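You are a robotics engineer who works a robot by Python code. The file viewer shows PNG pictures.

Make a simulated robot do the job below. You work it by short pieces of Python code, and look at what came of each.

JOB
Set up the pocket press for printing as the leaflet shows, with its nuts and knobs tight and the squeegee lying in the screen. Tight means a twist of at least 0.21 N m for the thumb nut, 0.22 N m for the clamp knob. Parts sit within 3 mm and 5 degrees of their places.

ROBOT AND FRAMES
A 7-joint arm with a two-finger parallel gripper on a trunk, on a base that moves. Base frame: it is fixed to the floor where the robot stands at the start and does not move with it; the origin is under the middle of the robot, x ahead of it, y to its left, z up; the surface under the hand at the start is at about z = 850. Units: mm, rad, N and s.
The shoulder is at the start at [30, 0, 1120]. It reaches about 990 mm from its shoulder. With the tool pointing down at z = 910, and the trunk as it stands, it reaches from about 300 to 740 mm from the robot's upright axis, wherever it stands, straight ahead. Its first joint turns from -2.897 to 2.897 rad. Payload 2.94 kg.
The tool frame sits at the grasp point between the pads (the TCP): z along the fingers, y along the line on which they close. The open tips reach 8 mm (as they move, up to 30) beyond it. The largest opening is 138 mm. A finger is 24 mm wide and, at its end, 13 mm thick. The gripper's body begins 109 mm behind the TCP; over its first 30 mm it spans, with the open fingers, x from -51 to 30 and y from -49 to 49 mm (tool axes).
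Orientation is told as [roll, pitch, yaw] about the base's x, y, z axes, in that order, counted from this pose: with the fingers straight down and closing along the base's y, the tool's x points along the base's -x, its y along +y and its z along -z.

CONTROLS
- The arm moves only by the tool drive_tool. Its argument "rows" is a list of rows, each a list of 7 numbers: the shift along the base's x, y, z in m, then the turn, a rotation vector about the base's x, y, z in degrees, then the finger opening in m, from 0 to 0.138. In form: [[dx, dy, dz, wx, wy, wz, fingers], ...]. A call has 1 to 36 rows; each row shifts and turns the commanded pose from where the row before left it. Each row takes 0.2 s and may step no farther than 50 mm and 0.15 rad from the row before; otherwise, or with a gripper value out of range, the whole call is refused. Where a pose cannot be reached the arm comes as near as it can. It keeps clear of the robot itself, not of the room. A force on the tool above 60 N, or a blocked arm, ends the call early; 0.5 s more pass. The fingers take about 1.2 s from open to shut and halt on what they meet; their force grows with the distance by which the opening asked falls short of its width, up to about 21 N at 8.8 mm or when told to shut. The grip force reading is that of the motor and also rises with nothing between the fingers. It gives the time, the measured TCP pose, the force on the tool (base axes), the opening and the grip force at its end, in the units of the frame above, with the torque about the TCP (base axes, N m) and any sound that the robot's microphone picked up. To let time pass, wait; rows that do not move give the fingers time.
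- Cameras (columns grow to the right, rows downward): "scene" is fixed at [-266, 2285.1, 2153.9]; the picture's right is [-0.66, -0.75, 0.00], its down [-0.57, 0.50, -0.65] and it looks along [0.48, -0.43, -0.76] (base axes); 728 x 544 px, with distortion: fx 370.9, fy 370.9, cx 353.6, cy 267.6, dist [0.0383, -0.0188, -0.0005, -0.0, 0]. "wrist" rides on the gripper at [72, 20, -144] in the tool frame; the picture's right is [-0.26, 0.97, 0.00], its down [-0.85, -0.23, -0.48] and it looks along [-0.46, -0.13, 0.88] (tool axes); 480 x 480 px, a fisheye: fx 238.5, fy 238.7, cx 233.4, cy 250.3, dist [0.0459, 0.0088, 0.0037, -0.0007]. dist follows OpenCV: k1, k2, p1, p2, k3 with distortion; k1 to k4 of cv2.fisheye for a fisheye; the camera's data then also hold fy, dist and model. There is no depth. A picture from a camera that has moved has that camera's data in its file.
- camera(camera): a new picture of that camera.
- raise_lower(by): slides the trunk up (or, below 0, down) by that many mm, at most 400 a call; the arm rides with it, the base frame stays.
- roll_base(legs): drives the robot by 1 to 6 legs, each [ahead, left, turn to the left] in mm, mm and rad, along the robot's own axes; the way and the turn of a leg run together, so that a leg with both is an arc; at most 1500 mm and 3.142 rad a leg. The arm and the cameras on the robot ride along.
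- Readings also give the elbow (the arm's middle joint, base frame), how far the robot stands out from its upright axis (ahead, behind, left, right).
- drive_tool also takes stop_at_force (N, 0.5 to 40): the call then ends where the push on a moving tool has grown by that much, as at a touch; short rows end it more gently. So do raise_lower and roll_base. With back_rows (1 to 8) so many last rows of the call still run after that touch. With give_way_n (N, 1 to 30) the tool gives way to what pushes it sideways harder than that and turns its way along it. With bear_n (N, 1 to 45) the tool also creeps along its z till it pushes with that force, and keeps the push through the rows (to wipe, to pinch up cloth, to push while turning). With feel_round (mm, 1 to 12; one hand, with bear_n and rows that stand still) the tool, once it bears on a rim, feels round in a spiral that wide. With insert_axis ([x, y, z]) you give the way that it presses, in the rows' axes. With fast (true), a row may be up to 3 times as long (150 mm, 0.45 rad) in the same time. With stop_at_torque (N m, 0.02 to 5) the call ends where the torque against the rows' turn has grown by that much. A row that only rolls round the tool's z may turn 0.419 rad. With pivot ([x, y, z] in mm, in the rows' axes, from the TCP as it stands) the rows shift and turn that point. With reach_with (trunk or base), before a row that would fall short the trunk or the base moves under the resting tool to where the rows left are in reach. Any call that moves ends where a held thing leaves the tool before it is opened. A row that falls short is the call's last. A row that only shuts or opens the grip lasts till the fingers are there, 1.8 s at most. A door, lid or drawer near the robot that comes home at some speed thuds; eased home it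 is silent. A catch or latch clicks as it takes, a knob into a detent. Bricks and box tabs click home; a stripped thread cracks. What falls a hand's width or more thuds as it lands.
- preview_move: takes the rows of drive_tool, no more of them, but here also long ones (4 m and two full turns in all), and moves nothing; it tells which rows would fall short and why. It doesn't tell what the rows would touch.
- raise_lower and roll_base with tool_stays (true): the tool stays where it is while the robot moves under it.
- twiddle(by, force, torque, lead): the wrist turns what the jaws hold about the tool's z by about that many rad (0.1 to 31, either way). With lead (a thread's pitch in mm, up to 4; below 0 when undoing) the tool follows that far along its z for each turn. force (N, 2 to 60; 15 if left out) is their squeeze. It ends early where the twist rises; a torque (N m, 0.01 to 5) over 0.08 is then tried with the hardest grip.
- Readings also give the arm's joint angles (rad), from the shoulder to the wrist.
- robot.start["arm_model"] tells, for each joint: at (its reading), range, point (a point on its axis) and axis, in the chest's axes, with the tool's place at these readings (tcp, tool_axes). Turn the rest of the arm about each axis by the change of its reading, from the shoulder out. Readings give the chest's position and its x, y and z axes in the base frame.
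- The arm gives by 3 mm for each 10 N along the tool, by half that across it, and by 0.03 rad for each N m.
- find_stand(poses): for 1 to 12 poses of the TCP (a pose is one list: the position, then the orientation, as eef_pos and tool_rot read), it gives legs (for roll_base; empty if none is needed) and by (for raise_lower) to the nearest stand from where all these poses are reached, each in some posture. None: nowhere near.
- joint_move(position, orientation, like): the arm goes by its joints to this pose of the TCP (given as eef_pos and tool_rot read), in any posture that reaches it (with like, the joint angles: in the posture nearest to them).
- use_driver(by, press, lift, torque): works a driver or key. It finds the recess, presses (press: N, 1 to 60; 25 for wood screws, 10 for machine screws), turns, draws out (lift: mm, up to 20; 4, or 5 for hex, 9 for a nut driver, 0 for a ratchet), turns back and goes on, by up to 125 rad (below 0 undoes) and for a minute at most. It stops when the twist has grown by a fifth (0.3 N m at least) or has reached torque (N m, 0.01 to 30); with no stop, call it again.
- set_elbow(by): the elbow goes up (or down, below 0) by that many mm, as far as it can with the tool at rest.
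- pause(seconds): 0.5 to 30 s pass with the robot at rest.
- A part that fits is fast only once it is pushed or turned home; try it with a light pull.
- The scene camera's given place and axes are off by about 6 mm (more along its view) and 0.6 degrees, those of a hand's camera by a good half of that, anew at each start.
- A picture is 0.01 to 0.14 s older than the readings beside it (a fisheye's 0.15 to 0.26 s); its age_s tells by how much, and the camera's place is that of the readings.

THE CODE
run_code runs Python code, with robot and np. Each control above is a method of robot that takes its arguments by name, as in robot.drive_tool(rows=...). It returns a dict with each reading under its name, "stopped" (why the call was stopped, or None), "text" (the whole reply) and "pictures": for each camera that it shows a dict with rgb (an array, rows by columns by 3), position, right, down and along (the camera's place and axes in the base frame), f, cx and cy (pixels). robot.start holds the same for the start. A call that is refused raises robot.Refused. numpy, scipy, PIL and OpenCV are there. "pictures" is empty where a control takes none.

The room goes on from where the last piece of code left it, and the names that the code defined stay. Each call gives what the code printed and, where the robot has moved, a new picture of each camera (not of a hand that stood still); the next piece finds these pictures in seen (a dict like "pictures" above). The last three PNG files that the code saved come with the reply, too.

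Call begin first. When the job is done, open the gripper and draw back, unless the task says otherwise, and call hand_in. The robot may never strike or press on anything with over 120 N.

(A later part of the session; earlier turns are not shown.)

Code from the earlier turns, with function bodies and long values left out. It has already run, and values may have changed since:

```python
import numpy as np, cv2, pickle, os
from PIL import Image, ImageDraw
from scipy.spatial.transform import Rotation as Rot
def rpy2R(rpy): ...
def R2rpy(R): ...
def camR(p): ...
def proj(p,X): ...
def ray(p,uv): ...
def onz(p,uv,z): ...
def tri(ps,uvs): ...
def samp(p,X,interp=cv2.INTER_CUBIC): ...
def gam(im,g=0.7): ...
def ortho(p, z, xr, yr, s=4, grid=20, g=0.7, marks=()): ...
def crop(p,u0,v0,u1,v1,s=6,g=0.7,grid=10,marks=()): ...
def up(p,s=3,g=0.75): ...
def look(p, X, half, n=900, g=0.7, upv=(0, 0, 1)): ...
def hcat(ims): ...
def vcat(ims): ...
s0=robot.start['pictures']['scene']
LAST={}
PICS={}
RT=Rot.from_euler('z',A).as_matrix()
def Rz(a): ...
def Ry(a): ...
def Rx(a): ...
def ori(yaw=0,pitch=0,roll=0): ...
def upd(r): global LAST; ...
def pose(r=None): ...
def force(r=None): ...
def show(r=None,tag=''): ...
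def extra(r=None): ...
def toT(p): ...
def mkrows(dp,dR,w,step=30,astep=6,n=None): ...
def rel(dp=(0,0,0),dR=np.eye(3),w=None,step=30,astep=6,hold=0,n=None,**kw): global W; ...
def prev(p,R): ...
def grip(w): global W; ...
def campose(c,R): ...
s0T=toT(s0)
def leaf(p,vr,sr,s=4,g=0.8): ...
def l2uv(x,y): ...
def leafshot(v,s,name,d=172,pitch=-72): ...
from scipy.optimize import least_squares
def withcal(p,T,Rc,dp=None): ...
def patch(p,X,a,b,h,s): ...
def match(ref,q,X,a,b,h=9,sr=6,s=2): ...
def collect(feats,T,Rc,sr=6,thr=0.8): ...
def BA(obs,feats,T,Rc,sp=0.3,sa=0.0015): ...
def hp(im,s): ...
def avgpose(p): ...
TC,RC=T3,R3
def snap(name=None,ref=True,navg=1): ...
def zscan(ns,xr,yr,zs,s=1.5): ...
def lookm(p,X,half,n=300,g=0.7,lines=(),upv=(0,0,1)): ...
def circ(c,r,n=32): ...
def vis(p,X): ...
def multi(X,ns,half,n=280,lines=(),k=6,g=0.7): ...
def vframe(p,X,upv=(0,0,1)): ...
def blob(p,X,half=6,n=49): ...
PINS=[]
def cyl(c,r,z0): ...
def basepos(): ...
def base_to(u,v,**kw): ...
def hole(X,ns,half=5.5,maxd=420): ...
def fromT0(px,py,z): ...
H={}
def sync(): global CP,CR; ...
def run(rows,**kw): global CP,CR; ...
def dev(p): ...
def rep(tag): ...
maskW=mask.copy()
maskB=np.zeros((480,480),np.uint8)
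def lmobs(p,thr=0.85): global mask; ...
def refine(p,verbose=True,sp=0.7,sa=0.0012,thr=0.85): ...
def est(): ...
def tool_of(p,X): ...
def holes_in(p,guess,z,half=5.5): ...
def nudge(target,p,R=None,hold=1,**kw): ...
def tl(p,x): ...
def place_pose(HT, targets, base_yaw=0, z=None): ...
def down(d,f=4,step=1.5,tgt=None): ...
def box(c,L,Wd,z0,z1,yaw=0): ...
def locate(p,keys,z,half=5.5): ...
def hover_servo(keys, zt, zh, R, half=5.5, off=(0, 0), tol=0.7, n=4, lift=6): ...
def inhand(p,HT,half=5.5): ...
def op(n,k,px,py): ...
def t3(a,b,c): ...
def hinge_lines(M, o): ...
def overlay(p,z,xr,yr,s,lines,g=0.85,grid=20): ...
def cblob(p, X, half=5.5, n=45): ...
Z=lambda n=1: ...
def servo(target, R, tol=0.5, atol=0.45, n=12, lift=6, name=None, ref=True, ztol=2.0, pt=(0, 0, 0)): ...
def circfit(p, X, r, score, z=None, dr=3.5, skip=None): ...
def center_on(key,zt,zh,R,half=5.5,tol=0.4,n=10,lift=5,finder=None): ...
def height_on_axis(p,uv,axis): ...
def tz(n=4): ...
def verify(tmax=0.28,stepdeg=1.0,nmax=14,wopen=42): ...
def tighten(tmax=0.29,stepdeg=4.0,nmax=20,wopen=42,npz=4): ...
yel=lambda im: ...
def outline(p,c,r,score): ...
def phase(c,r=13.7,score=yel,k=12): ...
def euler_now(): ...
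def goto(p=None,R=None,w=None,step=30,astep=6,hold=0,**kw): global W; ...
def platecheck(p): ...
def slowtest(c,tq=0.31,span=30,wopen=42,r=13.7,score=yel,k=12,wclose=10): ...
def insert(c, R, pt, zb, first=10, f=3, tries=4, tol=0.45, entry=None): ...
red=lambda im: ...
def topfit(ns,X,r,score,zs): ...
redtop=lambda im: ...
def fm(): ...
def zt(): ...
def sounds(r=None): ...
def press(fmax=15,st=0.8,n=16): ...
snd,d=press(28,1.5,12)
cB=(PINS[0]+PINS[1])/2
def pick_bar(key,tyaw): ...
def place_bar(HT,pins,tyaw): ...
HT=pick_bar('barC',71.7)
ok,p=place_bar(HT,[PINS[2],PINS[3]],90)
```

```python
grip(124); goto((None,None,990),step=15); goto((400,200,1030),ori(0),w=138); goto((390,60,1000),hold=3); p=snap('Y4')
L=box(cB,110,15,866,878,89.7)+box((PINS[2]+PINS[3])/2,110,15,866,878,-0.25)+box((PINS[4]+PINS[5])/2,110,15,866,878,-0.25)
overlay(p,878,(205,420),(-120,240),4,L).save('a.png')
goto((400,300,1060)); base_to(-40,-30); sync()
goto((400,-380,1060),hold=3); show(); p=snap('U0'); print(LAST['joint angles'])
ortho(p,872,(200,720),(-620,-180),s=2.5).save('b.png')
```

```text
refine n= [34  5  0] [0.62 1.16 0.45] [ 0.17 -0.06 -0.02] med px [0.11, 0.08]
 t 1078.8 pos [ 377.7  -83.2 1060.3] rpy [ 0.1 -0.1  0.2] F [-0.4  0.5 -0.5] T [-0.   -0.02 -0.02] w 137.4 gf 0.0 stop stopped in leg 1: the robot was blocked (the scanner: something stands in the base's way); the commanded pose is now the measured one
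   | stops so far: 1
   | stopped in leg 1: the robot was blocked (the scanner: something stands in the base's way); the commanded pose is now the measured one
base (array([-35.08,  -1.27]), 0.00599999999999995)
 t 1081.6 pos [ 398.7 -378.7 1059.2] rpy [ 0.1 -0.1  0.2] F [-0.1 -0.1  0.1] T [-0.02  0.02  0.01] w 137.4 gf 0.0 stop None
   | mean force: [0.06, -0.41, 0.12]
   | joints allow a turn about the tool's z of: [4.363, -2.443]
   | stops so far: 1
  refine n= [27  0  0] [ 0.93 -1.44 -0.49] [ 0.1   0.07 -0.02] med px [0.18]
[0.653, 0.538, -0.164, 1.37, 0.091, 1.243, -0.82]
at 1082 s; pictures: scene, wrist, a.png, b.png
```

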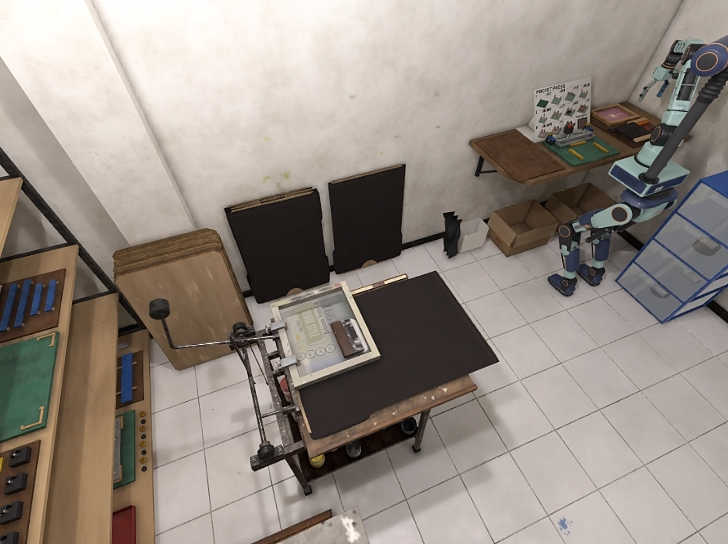

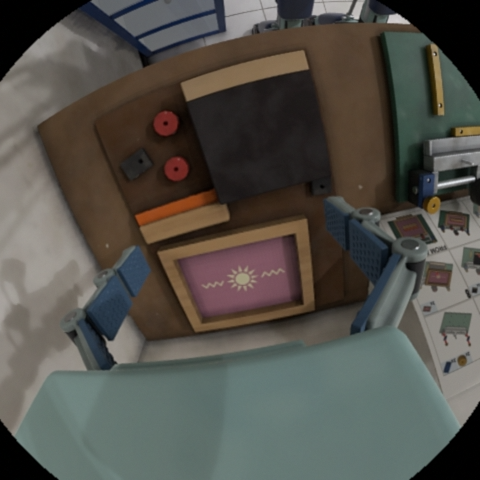

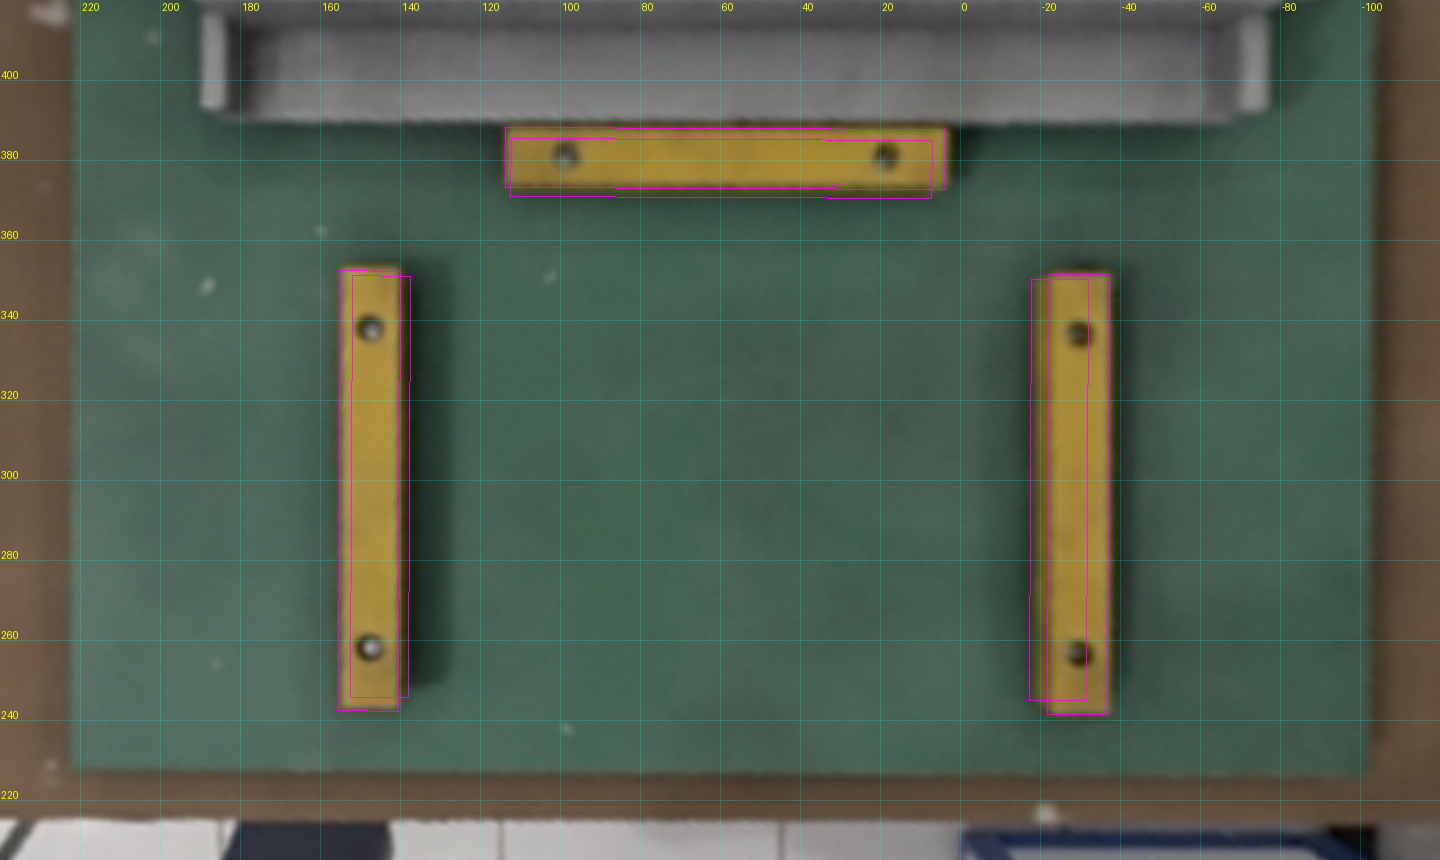

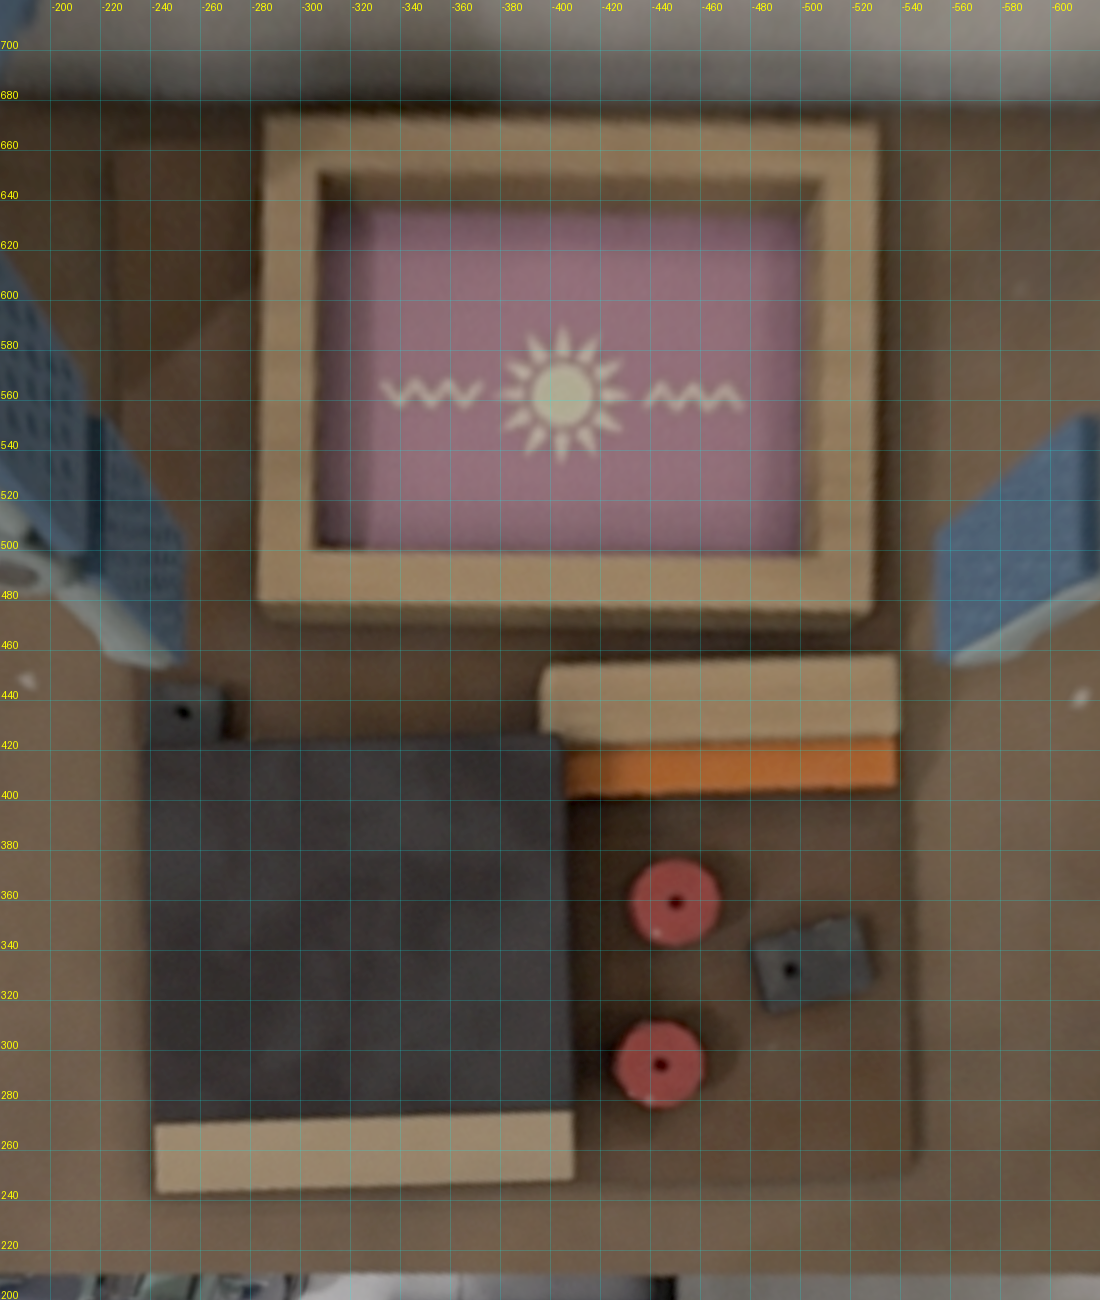

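```python
sc=robot.camera(camera='scene')['pictures']['scene']; d=np.abs(sc['rgb'].astype(int)-s0['rgb']).mean(-1); print('drawer region diff',d[240:320,630:720].mean(),'floor',d[350:430,560:650].mean())
views=[([340,-330,990],0,0,0),([480,-330,990],0,0,0),([480,-470,990],0,0,0),([400,-330,985],-90,-15,0),([380,-400,985],-45,0,0),([380,-380,990],60,0,0),([330,-330,975],0,-25,0)]
for i,(t,y,pt,rl) in enumerate(views):
    goto(t,ori(y,pt,rl),hold=3); show(tag=str(i)); snap('U%d'%(i+1))
ims=[lookm(PICS['U%d'%i],(370,-380,870),190,800,g=0.6) for i in (2,4,6,7)]
vcat([hcat(ims[:2]),hcat(ims[2:])]).save('a.png')
```

```text
drawer region diff 0.965 floor 0.874074074074074
0 t 1083.1 pos [ 339.9 -328.6  989.6] rpy [ 0.1 -0.1  0.2] F [-0.3 -0.7 -0.7] T [ 0.03  0.01 -0.05] w 137.4 gf 0.0 stop None
   | mean force: [0.17, 0.0, -0.57]
   | joints allow a turn about the tool's z of: [4.538, -3.142]
   | stops so far: 1
  refine n= [18  0  0] [ 1.33 -0.4  -0.21] [-0.02  0.02  0.01] med px [0.11]
1 t 1085.0 pos [ 480.1 -329.6  989.5] rpy [ 0.1 -0.1  0.2] F [-0.3 -0.2 -0.2] T [-0.01 -0.03  0.  ] w 137.4 gf 0.0 stop None
   | mean force: [0.13, 0.11, 0.41]
   | joints allow a turn about the tool's z of: [4.189, -2.793]
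   | stops so far: 1
  refine n= [18  0  0] [ 1.64 -0.53 -0.45] [0.25 0.06 0.  ] med px [0.12]
2 t 1086.7 pos [ 482.4 -471.9  991.2] rpy [ 0.2 -0.1  0.2] F [-0.4 -0.5 -0.7] T [-0.    0.01  0.01] w 137.4 gf 0.0 stop None
   | mean force: [0.16, 0.01, 0.51]
   | joints allow a turn about the tool's z of: [4.014, -2.269]
   | stops so far: 1
  refine: too few 1
3 t 1090.6 pos [ 401.3 -331.3  983.9] rpy [  0.1 -15.1 -89.8] F [-0.3  0.2 -1. ] T [-0.03  0.02  0.01] w 137.4 gf 0.3 stop None
   | mean force: [-0.61, -0.17, 0.16]
   | joints allow a turn about the tool's z of: [2.793, -4.712]
   | stops so far: 1
  refine: too few 0
4 t 1093.1 pos [ 380.5 -400.9  986. ] rpy [ -0.1   0.2 -45. ] F [-0.   0.3  0.6] T [ 0.01 -0.04  0.03] w 137.4 gf 0.1 stop None
   | mean force: [0.24, -0.28, 0.2]
   | joints allow a turn about the tool's z of: [3.665, -3.665]
   | stops so far: 1
  refine: too few 0
5 t 1097.4 pos [ 380.9 -381.7  991.6] rpy [-0.2  0.  60. ] F [-0.8 -0.3 -0.7] T [ 0.02 -0.   -0.02] w 137.4 gf 0.0 stop None
   | mean force: [0.38, -0.19, -0.05]
   | joints allow a turn about the tool's z of: [5.411, -1.92]
   | stops so far: 1
  refine: too few 0
6 t 1100.3 pos [ 331.1 -331.7  975.3] rpy [ -0.1 -25.1   0.2] F [-0.9 -0.1  0.5] T [ 0.06 -0.04 -0.01] w 137.4 gf 0.0 stop None
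   | mean force: [0.38, 0.17, -0.19]
   | joints allow a turn about the tool's z of: [4.712, -2.967]
   | stops so far: 1
  refine n= [28  0  0] [ 0.64 -1.24  0.29] [0.05 0.03 0.  ] med px [0.13]
at 1100 s; pictures: scene, wrist, a.png
```

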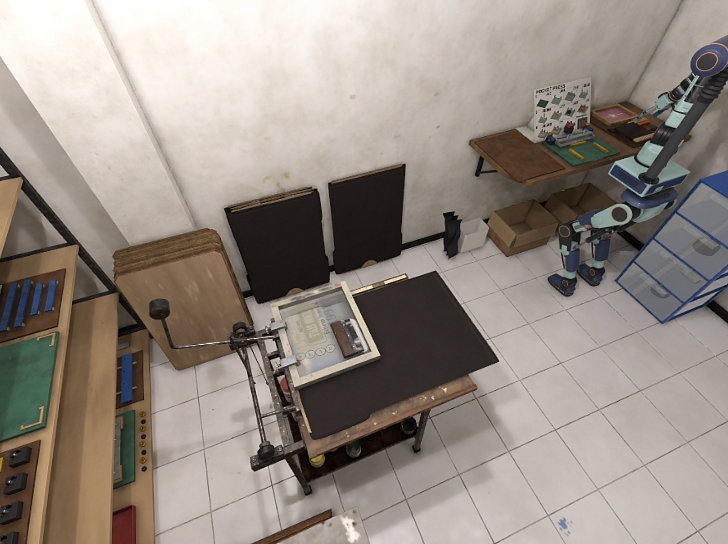

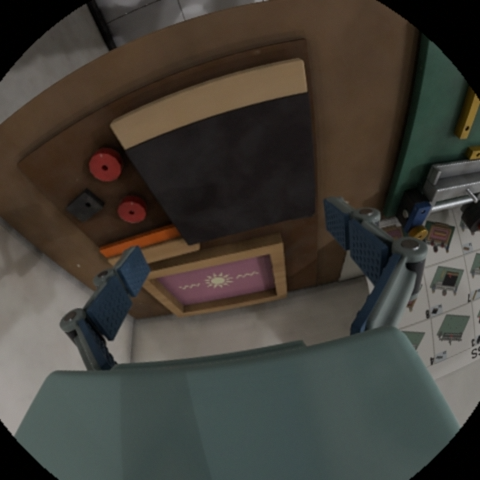

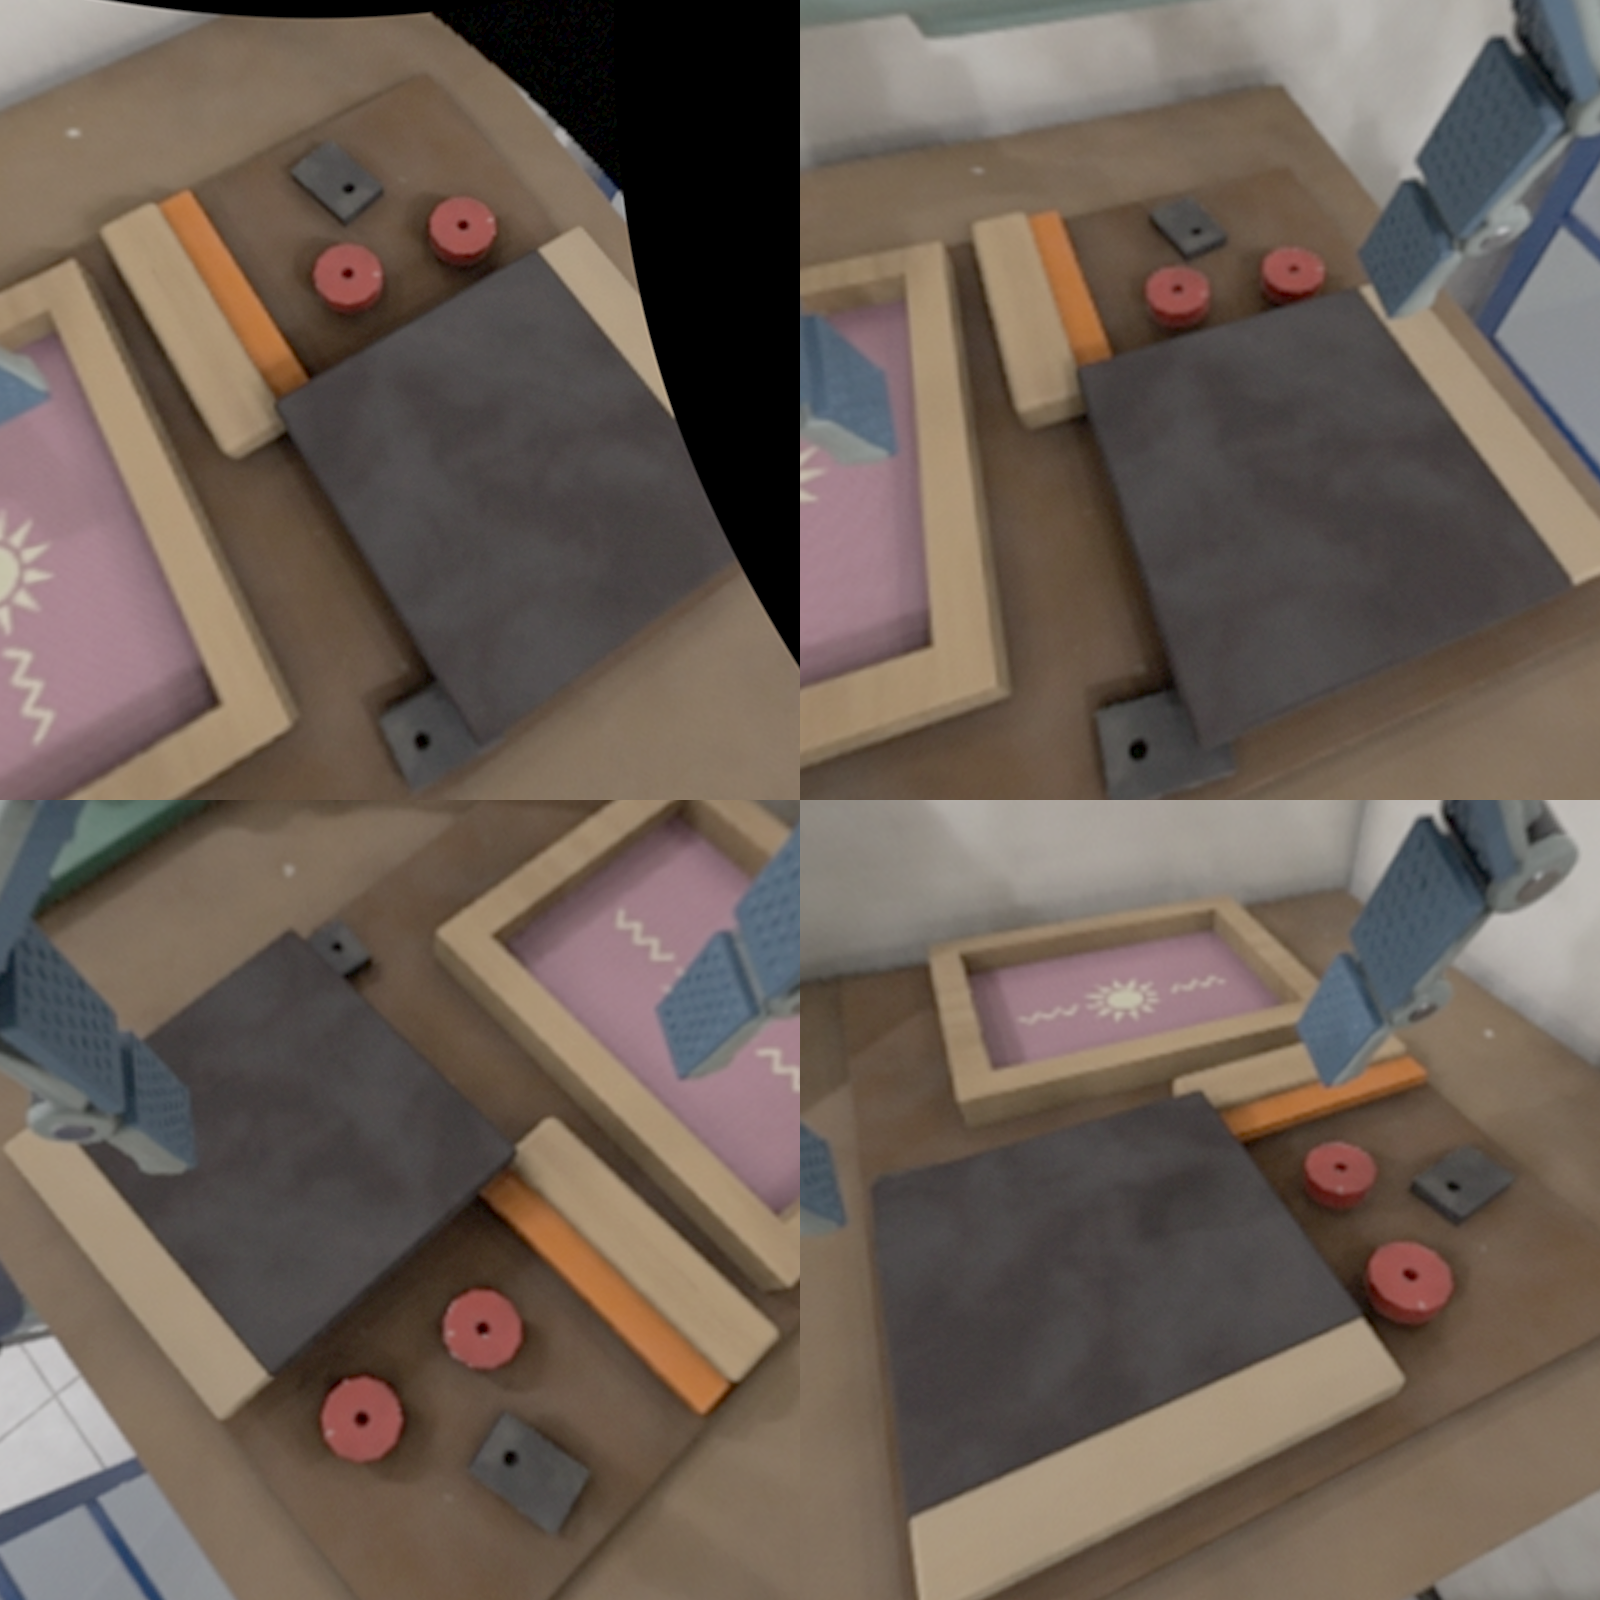

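```python
def lk(n,X,half,N,px,py):
    p=PICS[n]; r,dn=vframe(p,X); return proj(p,np.asarray(X,float)+r*(px-N/2)/(N/2)*half+dn*(py-N/2)/(N/2)*half)
X0=(370,-380,870)
def tq(**k):
    ns=list(k); off={'U2':(0,0),'U4':(800,0),'U6':(0,800),'U7':(800,800)}
    return tri([PICS[n] for n in ns],[lk(n,X0,190,800,k[n][0]-off[n][0],k[n][1]-off[n][1]) for n in ns])
C={}
C['farR']=tq(U2=(277,403),U4=(1080,368),U6=(515,1153),U7=(1202,1093))
C['farL']=tq(U2=(483,745),U4=(1205,742),U6=(291,931),U7=(873,1185))
C['seamR']=tq(U2=(541,251),U4=(1361,289),U6=(272,1376),U7=(1365,1320))
C['seamL']=tq(U4=(1574,581),U7=(911,1521))
C['frontR']=tq(U2=(583,227),U6=(222,1415),U7=(1403,1379))
for k,v in C.items(): print(k,v)
UN=['U%d'%i for i in range(8)]
vcat([multi(C[k][0],UN,28,n=270,k=6,g=0.55) for k in ('farR','farL','seamR','seamL')]).save('a.png')
```

```text
farR (array([ 420.01, -401.36,  890.  ]), [0.23, 0.2, 0.35, 0.69])
farL (array([ 415.47, -244.29,  891.28]), [0.26, 0.9, 0.58, 0.88])
seamR (array([ 277.68, -405.14,  890.16]), [1.14, 1.01, 1.24, 1.28])
seamL (array([ 273.22, -248.45,  890.89]), [0.16, 0.16])
frontR (array([ 253.88, -404.58,  891.54]), [0.85, 0.84, 0.73])
at 1100 s; pictures: a.png
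```

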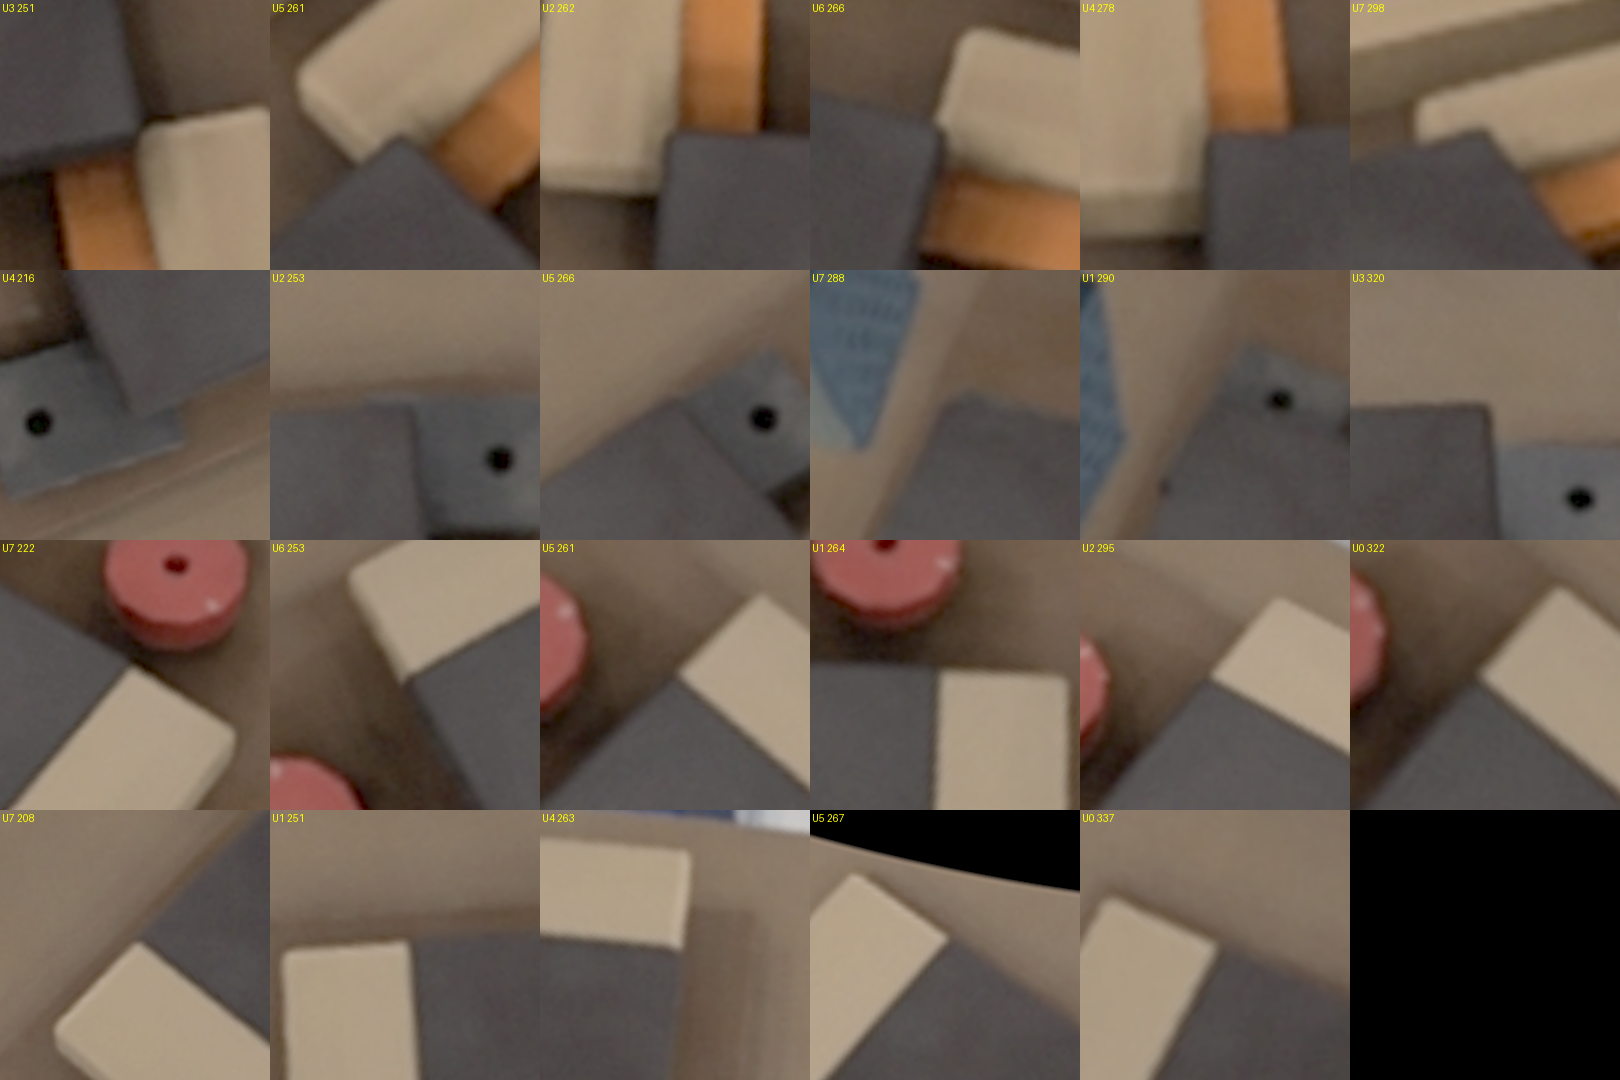

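```python
p1=PICS['p1']
crop(p1,0,0,240,220,s=5,grid=20).save('a.png')
print('scene foot corners',onz(s0T,(615.3,280),0),onz(s0T,(661.5,322.5),0))
d=ray(s0T,(700,179)); 
for v in (-339,): print('top corner by scene',s0T['position']+d*(v-s0T['position'][1])/d[1])
print('foot by wrist',onz(p1,(181,110),0))
print(tri([p1,s0T],[(75,55),(700,179)]))
```

```text
scene foot corners [-139.45 -345.48    0.  ] [-526.25 -344.14    0.  ]
top corner by scene [-130.41 -339.    885.2 ]
foot by wrist [-157.37 -269.97    0.  ]
(array([-145.5 , -269.67,  907.77]), [15.03, 15.03])
at 1100 s; pictures: a.png
```

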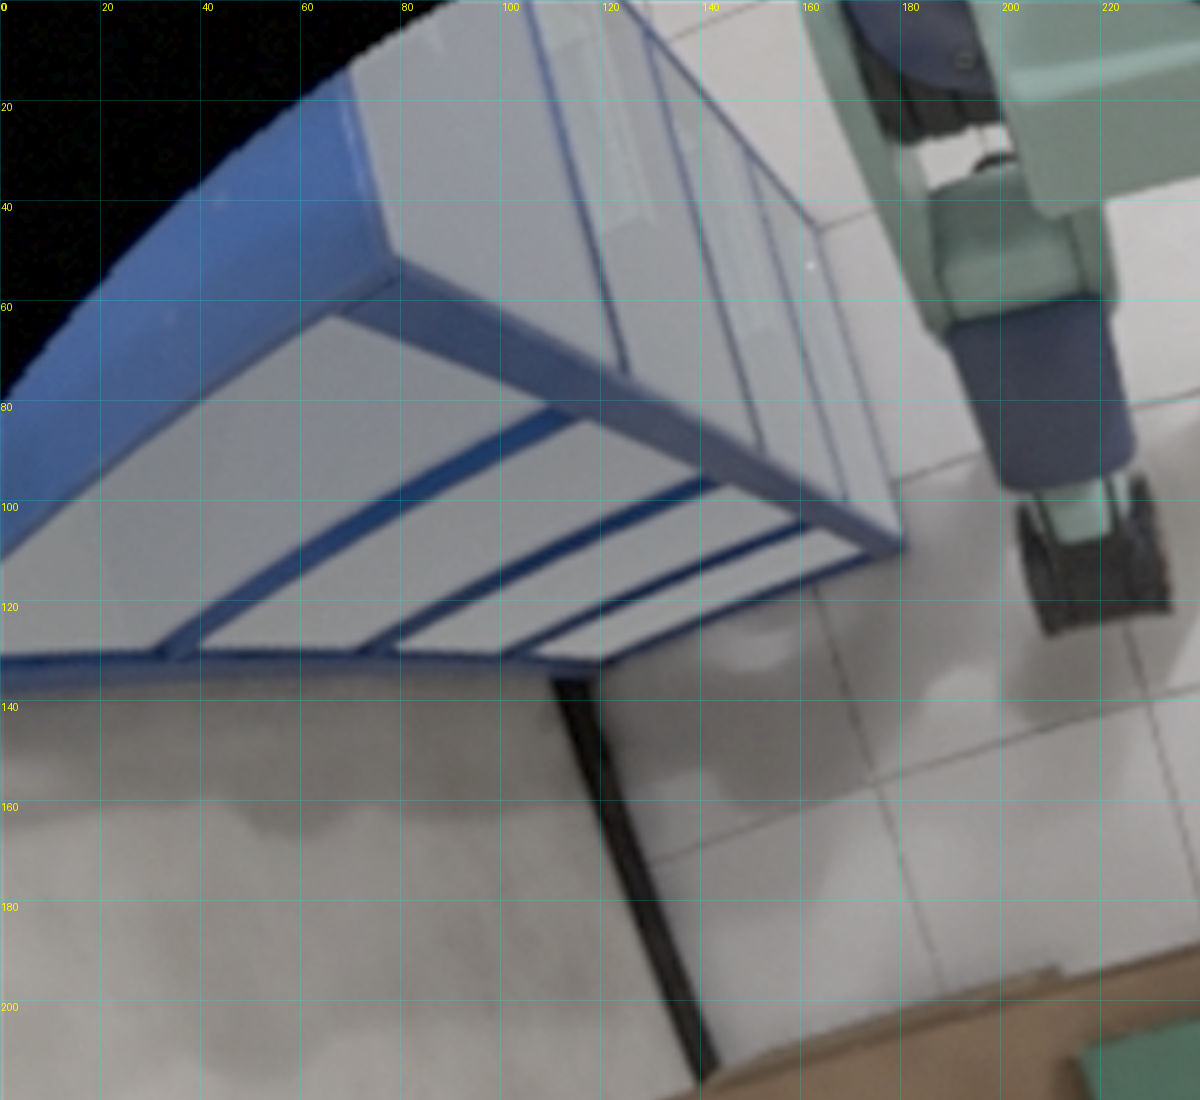

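```python
q=dict(PICS['p1']); q['tcp'],q['R']=avgpose(q); PICS['p1c']=withcal(q,TC,RC); p1=PICS['p1c']
f=onz(p1,(181,110),0); print(f,onz(p1,(163.5,45),0))
d=ray(p1,(79,52)); t=((f[:2]-p1['position'][:2])@d[:2])/(d[:2]@d[:2]); DC=p1['position']+d*t; print(DC)
mask=maskB
ns=[n for n in PICS if n not in('p1',) and vis(PICS[n],DC)]; print(ns)
multi(DC,ns,120,n=400,k=4,lines=[[DC,(f[0],f[1],700)],[DC,DC+(-100,0,0)],[DC,DC+(0,-100,0)]]).save('a.png'); mask=maskW
```

```text
[-148.49 -276.77    0.  ] [-527.05 -267.31    0.  ]
[-153.59 -270.64  867.8 ]
['N8', 'p1c']
at 1100 s; pictures: a.png
```

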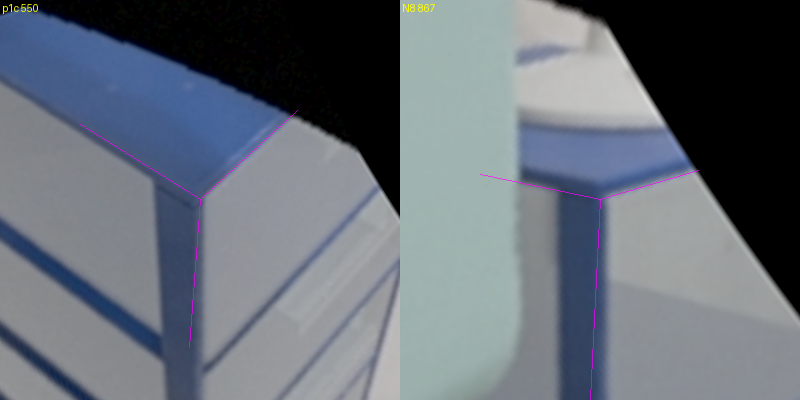

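```python
AM=robot.start['arm_model']; Q0=np.array(AM['at']); AP=np.array(AM['point']); AA=np.array(AM['axis']); AA/=np.linalg.norm(AA,axis=1)[:,None]; RNG=np.array(AM['range'])
def fk(q):
    Rr=np.eye(3); t=np.zeros(3); pts=[]
    for i in range(7):
        pts.append(Rr@AP[i]+t); Ri=Rot.from_rotvec(AA[i]*(q[i]-Q0[i])).as_matrix(); t=t+Rr@(AP[i]-Ri@AP[i]); Rr=Rr@Ri
    return Rr@np.array(AM['tcp'])+t, Rr@np.array(AM['tool_axes']).T, np.array(pts)
pc,Rc_,pts=fk(np.array(LAST['joint angles'])); ch=RT.T@np.array(LAST['chest position']); print(pc+ch,pose()[0],pts[3]+ch,RT.T@np.array(LAST['elbow']))
def ik(p,R,chest,q0,w=0.02):
    f=lambda q:np.r_[(fk(q)[0]+chest-p)/5,Rot.from_matrix(fk(q)[1]@R.T).as_rotvec()*100,w*(q-q0)]
    s=least_squares(f,np.clip(q0,RNG[:,0]+.06,RNG[:,1]-.06),bounds=(RNG[:,0]+.05,RNG[:,1]-.05)); return s.x,np.abs(s.fun[:6]).max()
def dclear(pts,tcp):
    P=np.vstack([np.linspace(pts[a],pts[b],15) for a,b in((1,3),(3,4),(4,5))]+[np.linspace(pts[5],tcp,15)])
    return np.hypot(np.maximum(P[:,0]+148,0),np.maximum(P[:,1]+270,0)).min(), np.sqrt(np.maximum(P[:,0]+148,0)**2+np.maximum(P[:,1]+270,0)**2+np.maximum(P[:,2]-880,0)**2).min()
for ya in (0,-15):
  RH=ori(-90+ya,0,90)
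  for chest in ([-450,60,1119],[-520,80,1119],[-480,60,1000]):
    chest=np.array(chest,float); print('yaw',ya,'chest',chest); q=np.array([0,0.9,0,2.2,0,-1.4,1.5])
    for p_ in ([170,58,940],[170,58,872],[120,58,872],[200,-150,950],[200,-326,884],[247,-326,884]):
        q,e=ik(np.array(p_,float),RH,chest,q); t,_,pts=fk(q); print('  ',p_,q,'err %.2f'%e,'elbow',(pts[3]+chest).round(),'clear %.0f %.0f'%dclear(pts+chest,t+chest))
```

```text
[ 328.22 -337.52  976.18] [ 331.08 -331.68  975.3 ] [  61.43 -120.59 1455.43] [  62.33 -118.64 1455.1 ]
yaw 0 chest [-450.   60. 1119.]
   [170, 58, 940] [ 0.02  0.98  0.02  2.26 -0.01 -1.67  1.55] err 0.00 elbow [-102.   53. 1292.] clear 324 337
   [170, 58, 872] [ 0.02  1.19  0.02  2.13 -0.02 -1.75  1.55] err 0.00 elbow [ -74.   53. 1223.] clear 324 331
   [120, 58, 872] [ 0.02  1.21  0.01  2.26 -0.02 -1.9   1.55] err 0.00 elbow [ -71.   52. 1214.] clear 324 328
   [200, -150, 950] [ 0.26  1.02 -0.31  2.   -0.41 -1.55  1.87] err 0.00 elbow [-110.  -34. 1280.] clear 142 158
   [200, -326, 884] [ 0.54  1.33 -0.42  1.48 -0.58 -1.51  2.1 ] err 0.00 elbow [-120. -134. 1175.] clear 69 76
   [247, -326, 884] [ 0.52  1.37 -0.4   1.33 -0.56 -1.4   2.14] err 0.00 elbow [-114. -128. 1161.] clear 100 121
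yaw 0 chest [-520.   80. 1119.]
   [170, 58, 940] [ 0.05  1.   -0.    2.05 -0.06 -1.48  1.58] err 0.00 elbow [-169.   63. 1285.] clear 331 337
   [170, 58, 872] [ 0.05  1.19 -0.    1.93 -0.05 -1.55  1.57] err 0.00 elbow [-144.   61. 1221.] clear 331 331
   [120, 58, 872] [ 0.06  1.18 -0.01  2.08 -0.06 -1.69  1.57] err 0.00 elbow [-144.   60. 1224.] clear 328 328
   [200, -150, 950] [ 0.3   1.07 -0.25  1.76 -0.42 -1.36  1.91] err 0.00 elbow [-176.  -26. 1263.] clear 142 158
   [200, -326, 884] [ 0.56  1.41 -0.35  1.18 -0.61 -1.3   2.17] err 0.00 elbow [-192. -123. 1145.] clear 44 74
   [247, -326, 884] [ 0.55  1.49 -0.34  0.97 -0.6  -1.17  2.23] err 0.00 elbow [-188. -120. 1117.] clear 69 110
yaw 0 chest [-480.   60. 1000.]
   [170, 58, 940] [ 0.02  0.62  0.02  2.3  -0.01 -1.35  1.56] err 0.00 elbow [-214.   56. 1274.] clear 326 337
   [170, 58, 872] [ 0.02  0.83  0.02  2.24 -0.01 -1.5   1.56] err 0.00 elbow [-162.   55. 1219.] clear 325 331
   [120, 58, 872] [ 0.02  0.81  0.01  2.39 -0.01 -1.63  1.56] err 0.00 elbow [-166.   55. 1223.] clear 325 328
   [200, -150, 950] [ 0.3   0.71 -0.24  2.02 -0.51 -1.27  1.91] err 0.00 elbow [-204.  -25. 1251.] clear 142 158
   [200, -326, 884] [ 0.57  1.05 -0.33  1.56 -0.72 -1.33  2.15] err 0.00 elbow [-179. -125. 1152.] clear 47 74
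   [247, -326, 884] [ 0.54  1.1  -0.31  1.41 -0.7  -1.23  2.19] err 0.00 elbow [-167. -122. 1133.] clear 76 114
yaw -15 chest [-450.   60. 1119.]
   [170, 58, 940] [-0.06  0.99  0.14  2.21  0.4  -1.67  1.48] err 0.00 elbow [-102.   85. 1289.] clear 330 404
   [170, 58, 872] [-0.08  1.19  0.12  2.09  0.39 -1.74  1.52] err 0.00 elbow [ -74.   90. 1221.] clear 330 399
   [120, 58, 872] [-0.08  1.21  0.14  2.22  0.41 -1.88  1.56] err 0.00 elbow [ -73.   93. 1215.] clear 330 386
   [200, -150, 950] [ 0.19  0.98 -0.19  2.08 -0.04 -1.49  1.74] err 0.00 elbow [-109.   -7. 1291.] clear 209 220
   [200, -326, 884] [ 0.45  1.26 -0.33  1.65 -0.29 -1.43  1.94] err 0.00 elbow [-108. -105. 1199.] clear 87 87
   [247, -326, 884] [ 0.43  1.29 -0.31  1.51 -0.26 -1.3   1.95] err 0.00 elbow [-102.  -98. 1187.] clear 128 133
yaw -15 chest [-520.   80. 1119.]
   [170, 58, 940] [-0.03  1.01  0.1   2.01  0.34 -1.48  1.45] err 0.00 elbow [-167.   93. 1282.] clear 350 404
   [170, 58, 872] [-0.04  1.2   0.09  1.89  0.33 -1.55  1.48] err 0.00 elbow [-143.   96. 1219.] clear 350 399
   [120, 58, 872] [-0.04  1.19  0.09  2.04  0.34 -1.68  1.52] err 0.00 elbow [-144.   97. 1222.] clear 350 386
   [200, -150, 950] [ 0.23  1.03 -0.15  1.83 -0.05 -1.3   1.71] err 0.00 elbow [-174.   -1. 1274.] clear 209 220
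   [200, -326, 884] [ 0.49  1.32 -0.26  1.38 -0.3  -1.21  1.95] err 0.00 elbow [-178.  -95. 1175.] clear 81 86
   [247, -326, 884] [ 0.47  1.39 -0.25  1.19 -0.28 -1.08  1.96] err 0.00 elbow [-173.  -90. 1152.] clear 111 127
yaw -15 chest [-480.   60. 1000.]
   [170, 58, 940] [-0.09  0.64  0.11  2.25  0.45 -1.37  1.4 ] err 0.00 elbow [-209.   85. 1269.] clear 330 351
   [170, 58, 872] [-0.1   0.84  0.1   2.19  0.42 -1.5   1.46] err 0.00 elbow [-161.   91. 1215.] clear 330 351
   [120, 58, 872] [-0.11  0.82  0.11  2.34  0.45 -1.62  1.5 ] err 0.00 elbow [-166.   94. 1221.] clear 330 351
   [200, -150, 950] [ 0.23  0.67 -0.14  2.09 -0.08 -1.2   1.69] err 0.00 elbow [-207.   -1. 1261.] clear 209 220
   [200, -326, 884] [ 0.5   0.97 -0.24  1.73 -0.39 -1.22  1.93] err 0.00 elbow [-177.  -98. 1177.] clear 80 86
   [247, -326, 884] [ 0.47  1.02 -0.22  1.58 -0.36 -1.11  1.93] err 0.00 elbow [-164.  -94. 1159.] clear 111 128
at 1100 s; pictures: none, as the robot has not moved
```

```python
def edgepts(p,A_,B_,nrm,n=25,sr=3.5,sign=0,ch=None,minc=4):
    # points of the strongest edge across the segment, searched along nrm (a 3-vector); sign>0: brighter outward
    A_=np.asarray(A_,float);B_=np.asarray(B_,float); t=np.linspace(0,1,n)[:,None,None]; s=np.linspace(-sr,sr,int(sr*10)+1)
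    d=(B_-A_)/np.linalg.norm(B_-A_); P=A_+(B_-A_)*t+s[None,:,None]*np.asarray(nrm,float)
    im=np.mean([samp(p,P+d*k).astype(float) for k in(-1.5,0,1.5)],0)
    uv=proj(p,P[:,len(s)//2]); ok=np.array([5<u<475 and 5<v<475 and maskB[int(v),int(u)]>0 for u,v in uv])
    g=np.gradient(cv2.GaussianBlur(im,(7,1),1.5),axis=1)
    if ch is not None: g=ch(g)*(sign or 1)
    elif sign: g=g.mean(-1)*sign
    else: g=np.linalg.norm(g,axis=-1)
    k=g.argmax(1); out=[]
    for i in range(n):
        if ok[i] and 1<k[i]<len(s)-2 and g[i,k[i]]*5>minc:
            y0,y1,y2=g[i,k[i]-1:k[i]+2]; out.append(P[i,k[i]]+np.asarray(nrm)*0.2*0.5*(y0-y2)/(y0-2*y1+y2-1e-9))
    return np.array(out)
def rectfit(p,c,L,Wd,yaw,z,signs=(0,0,0,0),sr=3.5,m=12,use=(1,1,1,1),ch=None):
    # L along a (yaw), Wd along b; edges: +a, -a, +b, -b. returns offsets of each edge and slopes
    Rm=Rz(yaw); a,b=Rm[:,0],Rm[:,1]; o=np.array([c[0],c[1],z]); res=[]
    for k,(nn,tt,h,l) in enumerate([(a,b,L/2,Wd/2),(-a,b,L/2,Wd/2),(b,a,Wd/2,L/2),(-b,a,Wd/2,L/2)]):
        if not use[k]: res.append(None); continue
        P=edgepts(p,o+nn*h-tt*(l-m),o+nn*h+tt*(l-m),nn,sr=sr,sign=signs[k],ch=ch)
        if len(P)<6: res.append(None); continue
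        x=(P-o)@tt; y=(P-o)@nn; s=least_squares(lambda q:q[0]+q[1]*x-y,[np.median(y),0],loss='cauchy',f_scale=0.2).x
        sg=np.cross(tt,nn)[2]; res.append((round(float(s[0]),2),round(float(np.degrees(s[1])*sg),2),len(P)))
    return res
for n in ('U0','U1','U2','U3','U5','U6','U7'):
    print(n,PICS[n]['position'].round(),rectfit(PICS[n],(335,-324.8),167,158,1.67,890.6,(1,-1,1,1)))
goto((330,-250,1050),ori(0),w=17,hold=5); p=snap('FP',ref=False); show()
ys=np.arange(-60,60,1/8); zs_=np.arange(-80,40,1/8); Y,Zz=np.meshgrid(ys,zs_); im=Image.fromarray(gam(samp(p,p['tcp']+np.stack([np.full_like(Y,12),Y,Zz],-1)@p['R'].T))); d=ImageDraw.Draw(im,'RGBA')
for y in range(-60,60,10): d.line([((y+60)*8,0),((y+60)*8,960)],fill=(0,255,255,70)); d.text(((y+60)*8+2,2),str(y),fill=(255,255,0))
for z in range(-80,40,10): d.line([(0,(z+80)*8),(960,(z+80)*8)],fill=(0,255,255,70)); d.text((2,(z+80)*8+2),str(z),fill=(255,255,0))
im.save('a.png')
```

```text
U0 [ 330. -359. 1205.] [None, (84.53, 0.18, 25), (81.56, 0.01, 22), None]
U1 [ 271. -308. 1136.] [None, (84.92, 0.09, 25), None, None]
U2 [ 412. -310. 1136.] [None, None, None, None]
U3 [ 412. -451. 1137.] [None, None, (79.9, -0.04, 10), None]
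U5 [ 347. -337. 1132.] [(85.19, 0.46, 6), (85.81, 0.05, 25), (81.76, -0.12, 25), None]
U6 [ 326. -431. 1138.] [None, (85.21, 0.21, 25), (79.7, 0.43, 16), None]
U7 [ 206. -311. 1078.] [None, (86.41, 0.05, 25), (81.97, -0.04, 20), None]
 t 1102.4 pos [ 330.8 -251.9 1049.9] rpy [0.1 0.  0. ] F [-1.1 -0.3  0.3] T [-0.02 -0.02 -0.01] w 16.9 gf 0.2 stop None
   | mean force: [-0.06, 0.54, 0.37]
   | joints allow a turn about the tool's z of: [3.665, -2.443]
   | stops so far: 1
at 1102 s; pictures: scene, wrist, a.png
```

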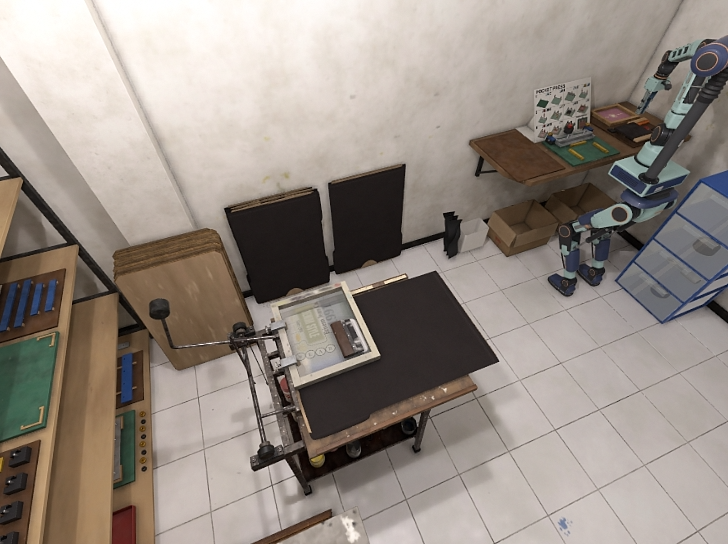

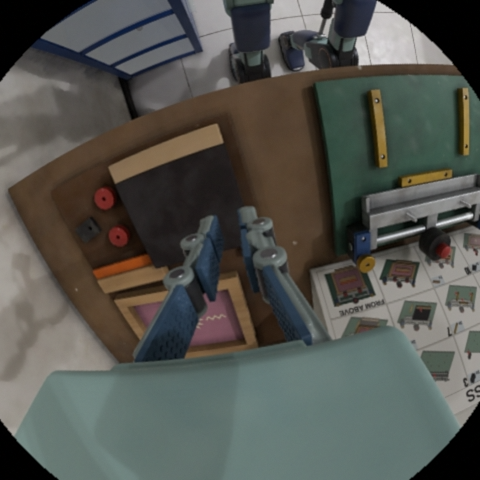

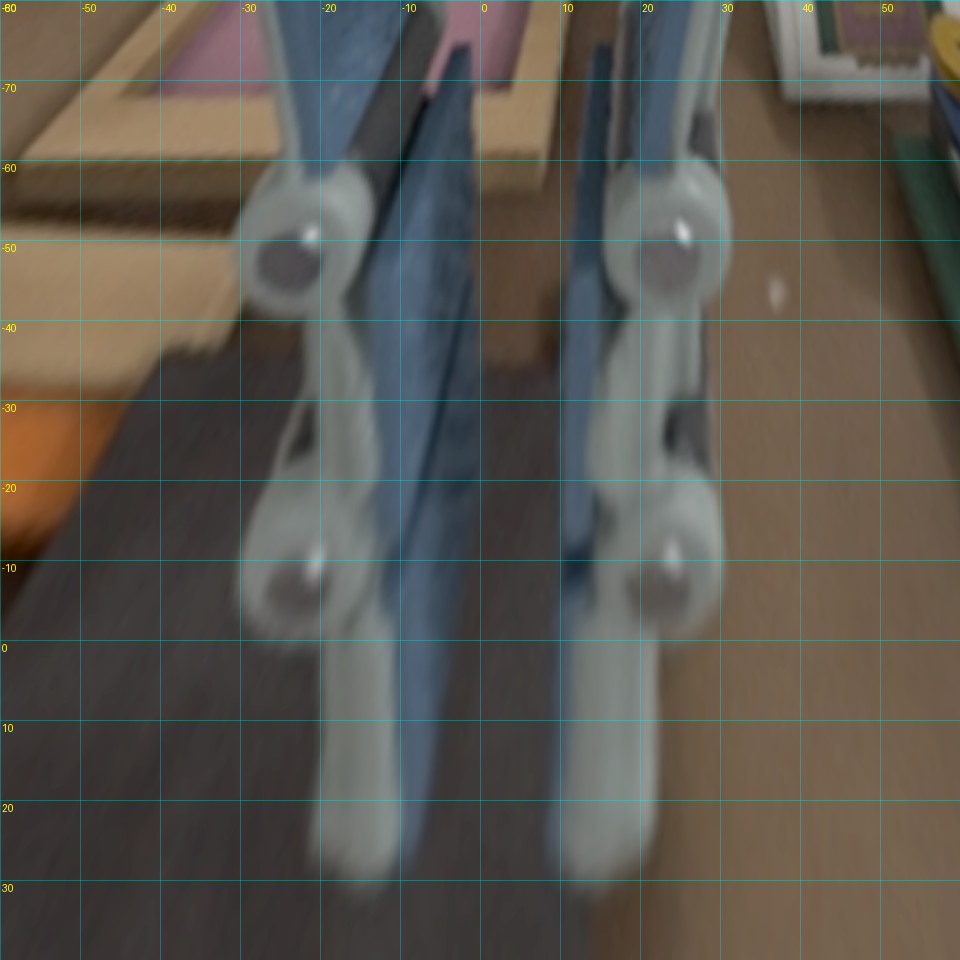

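```python
def rect(c,L,Wd,z,yaw): return box(c,L,Wd,z,z,yaw)[:1]
for n in ('U0','U1','U2','U5','U7'):
    print(n,rectfit(PICS[n],(334.5,-324),170,160,1.7,890.6,(1,-1,1,1),sr=4,ch=lambda g:g[...,0]))
hcat([overlay(PICS[n],890.6,(240,430),(-415,-232),4.4,rect((334.5,-324),170,160,890.6,1.7),g=0.55) for n in('U1','U5')]).save('a.png')
```

```text
U0 [(86.22, 0.25, 6), (84.05, 0.14, 25), (80.27, -0.54, 25), None]
U1 [(85.85, 0.05, 18), (84.43, 0.05, 25), (78.7, -0.09, 16), None]
U2 [None, None, (78.11, 0.22, 18), None]
U5 [(85.55, 0.27, 15), (85.33, 0.02, 25), (80.96, -0.27, 25), None]
U7 [(86.33, -0.24, 16), (86.1, 0.08, 25), (81.75, 0.04, 25), None]
at 1102 s; pictures: a.png
```

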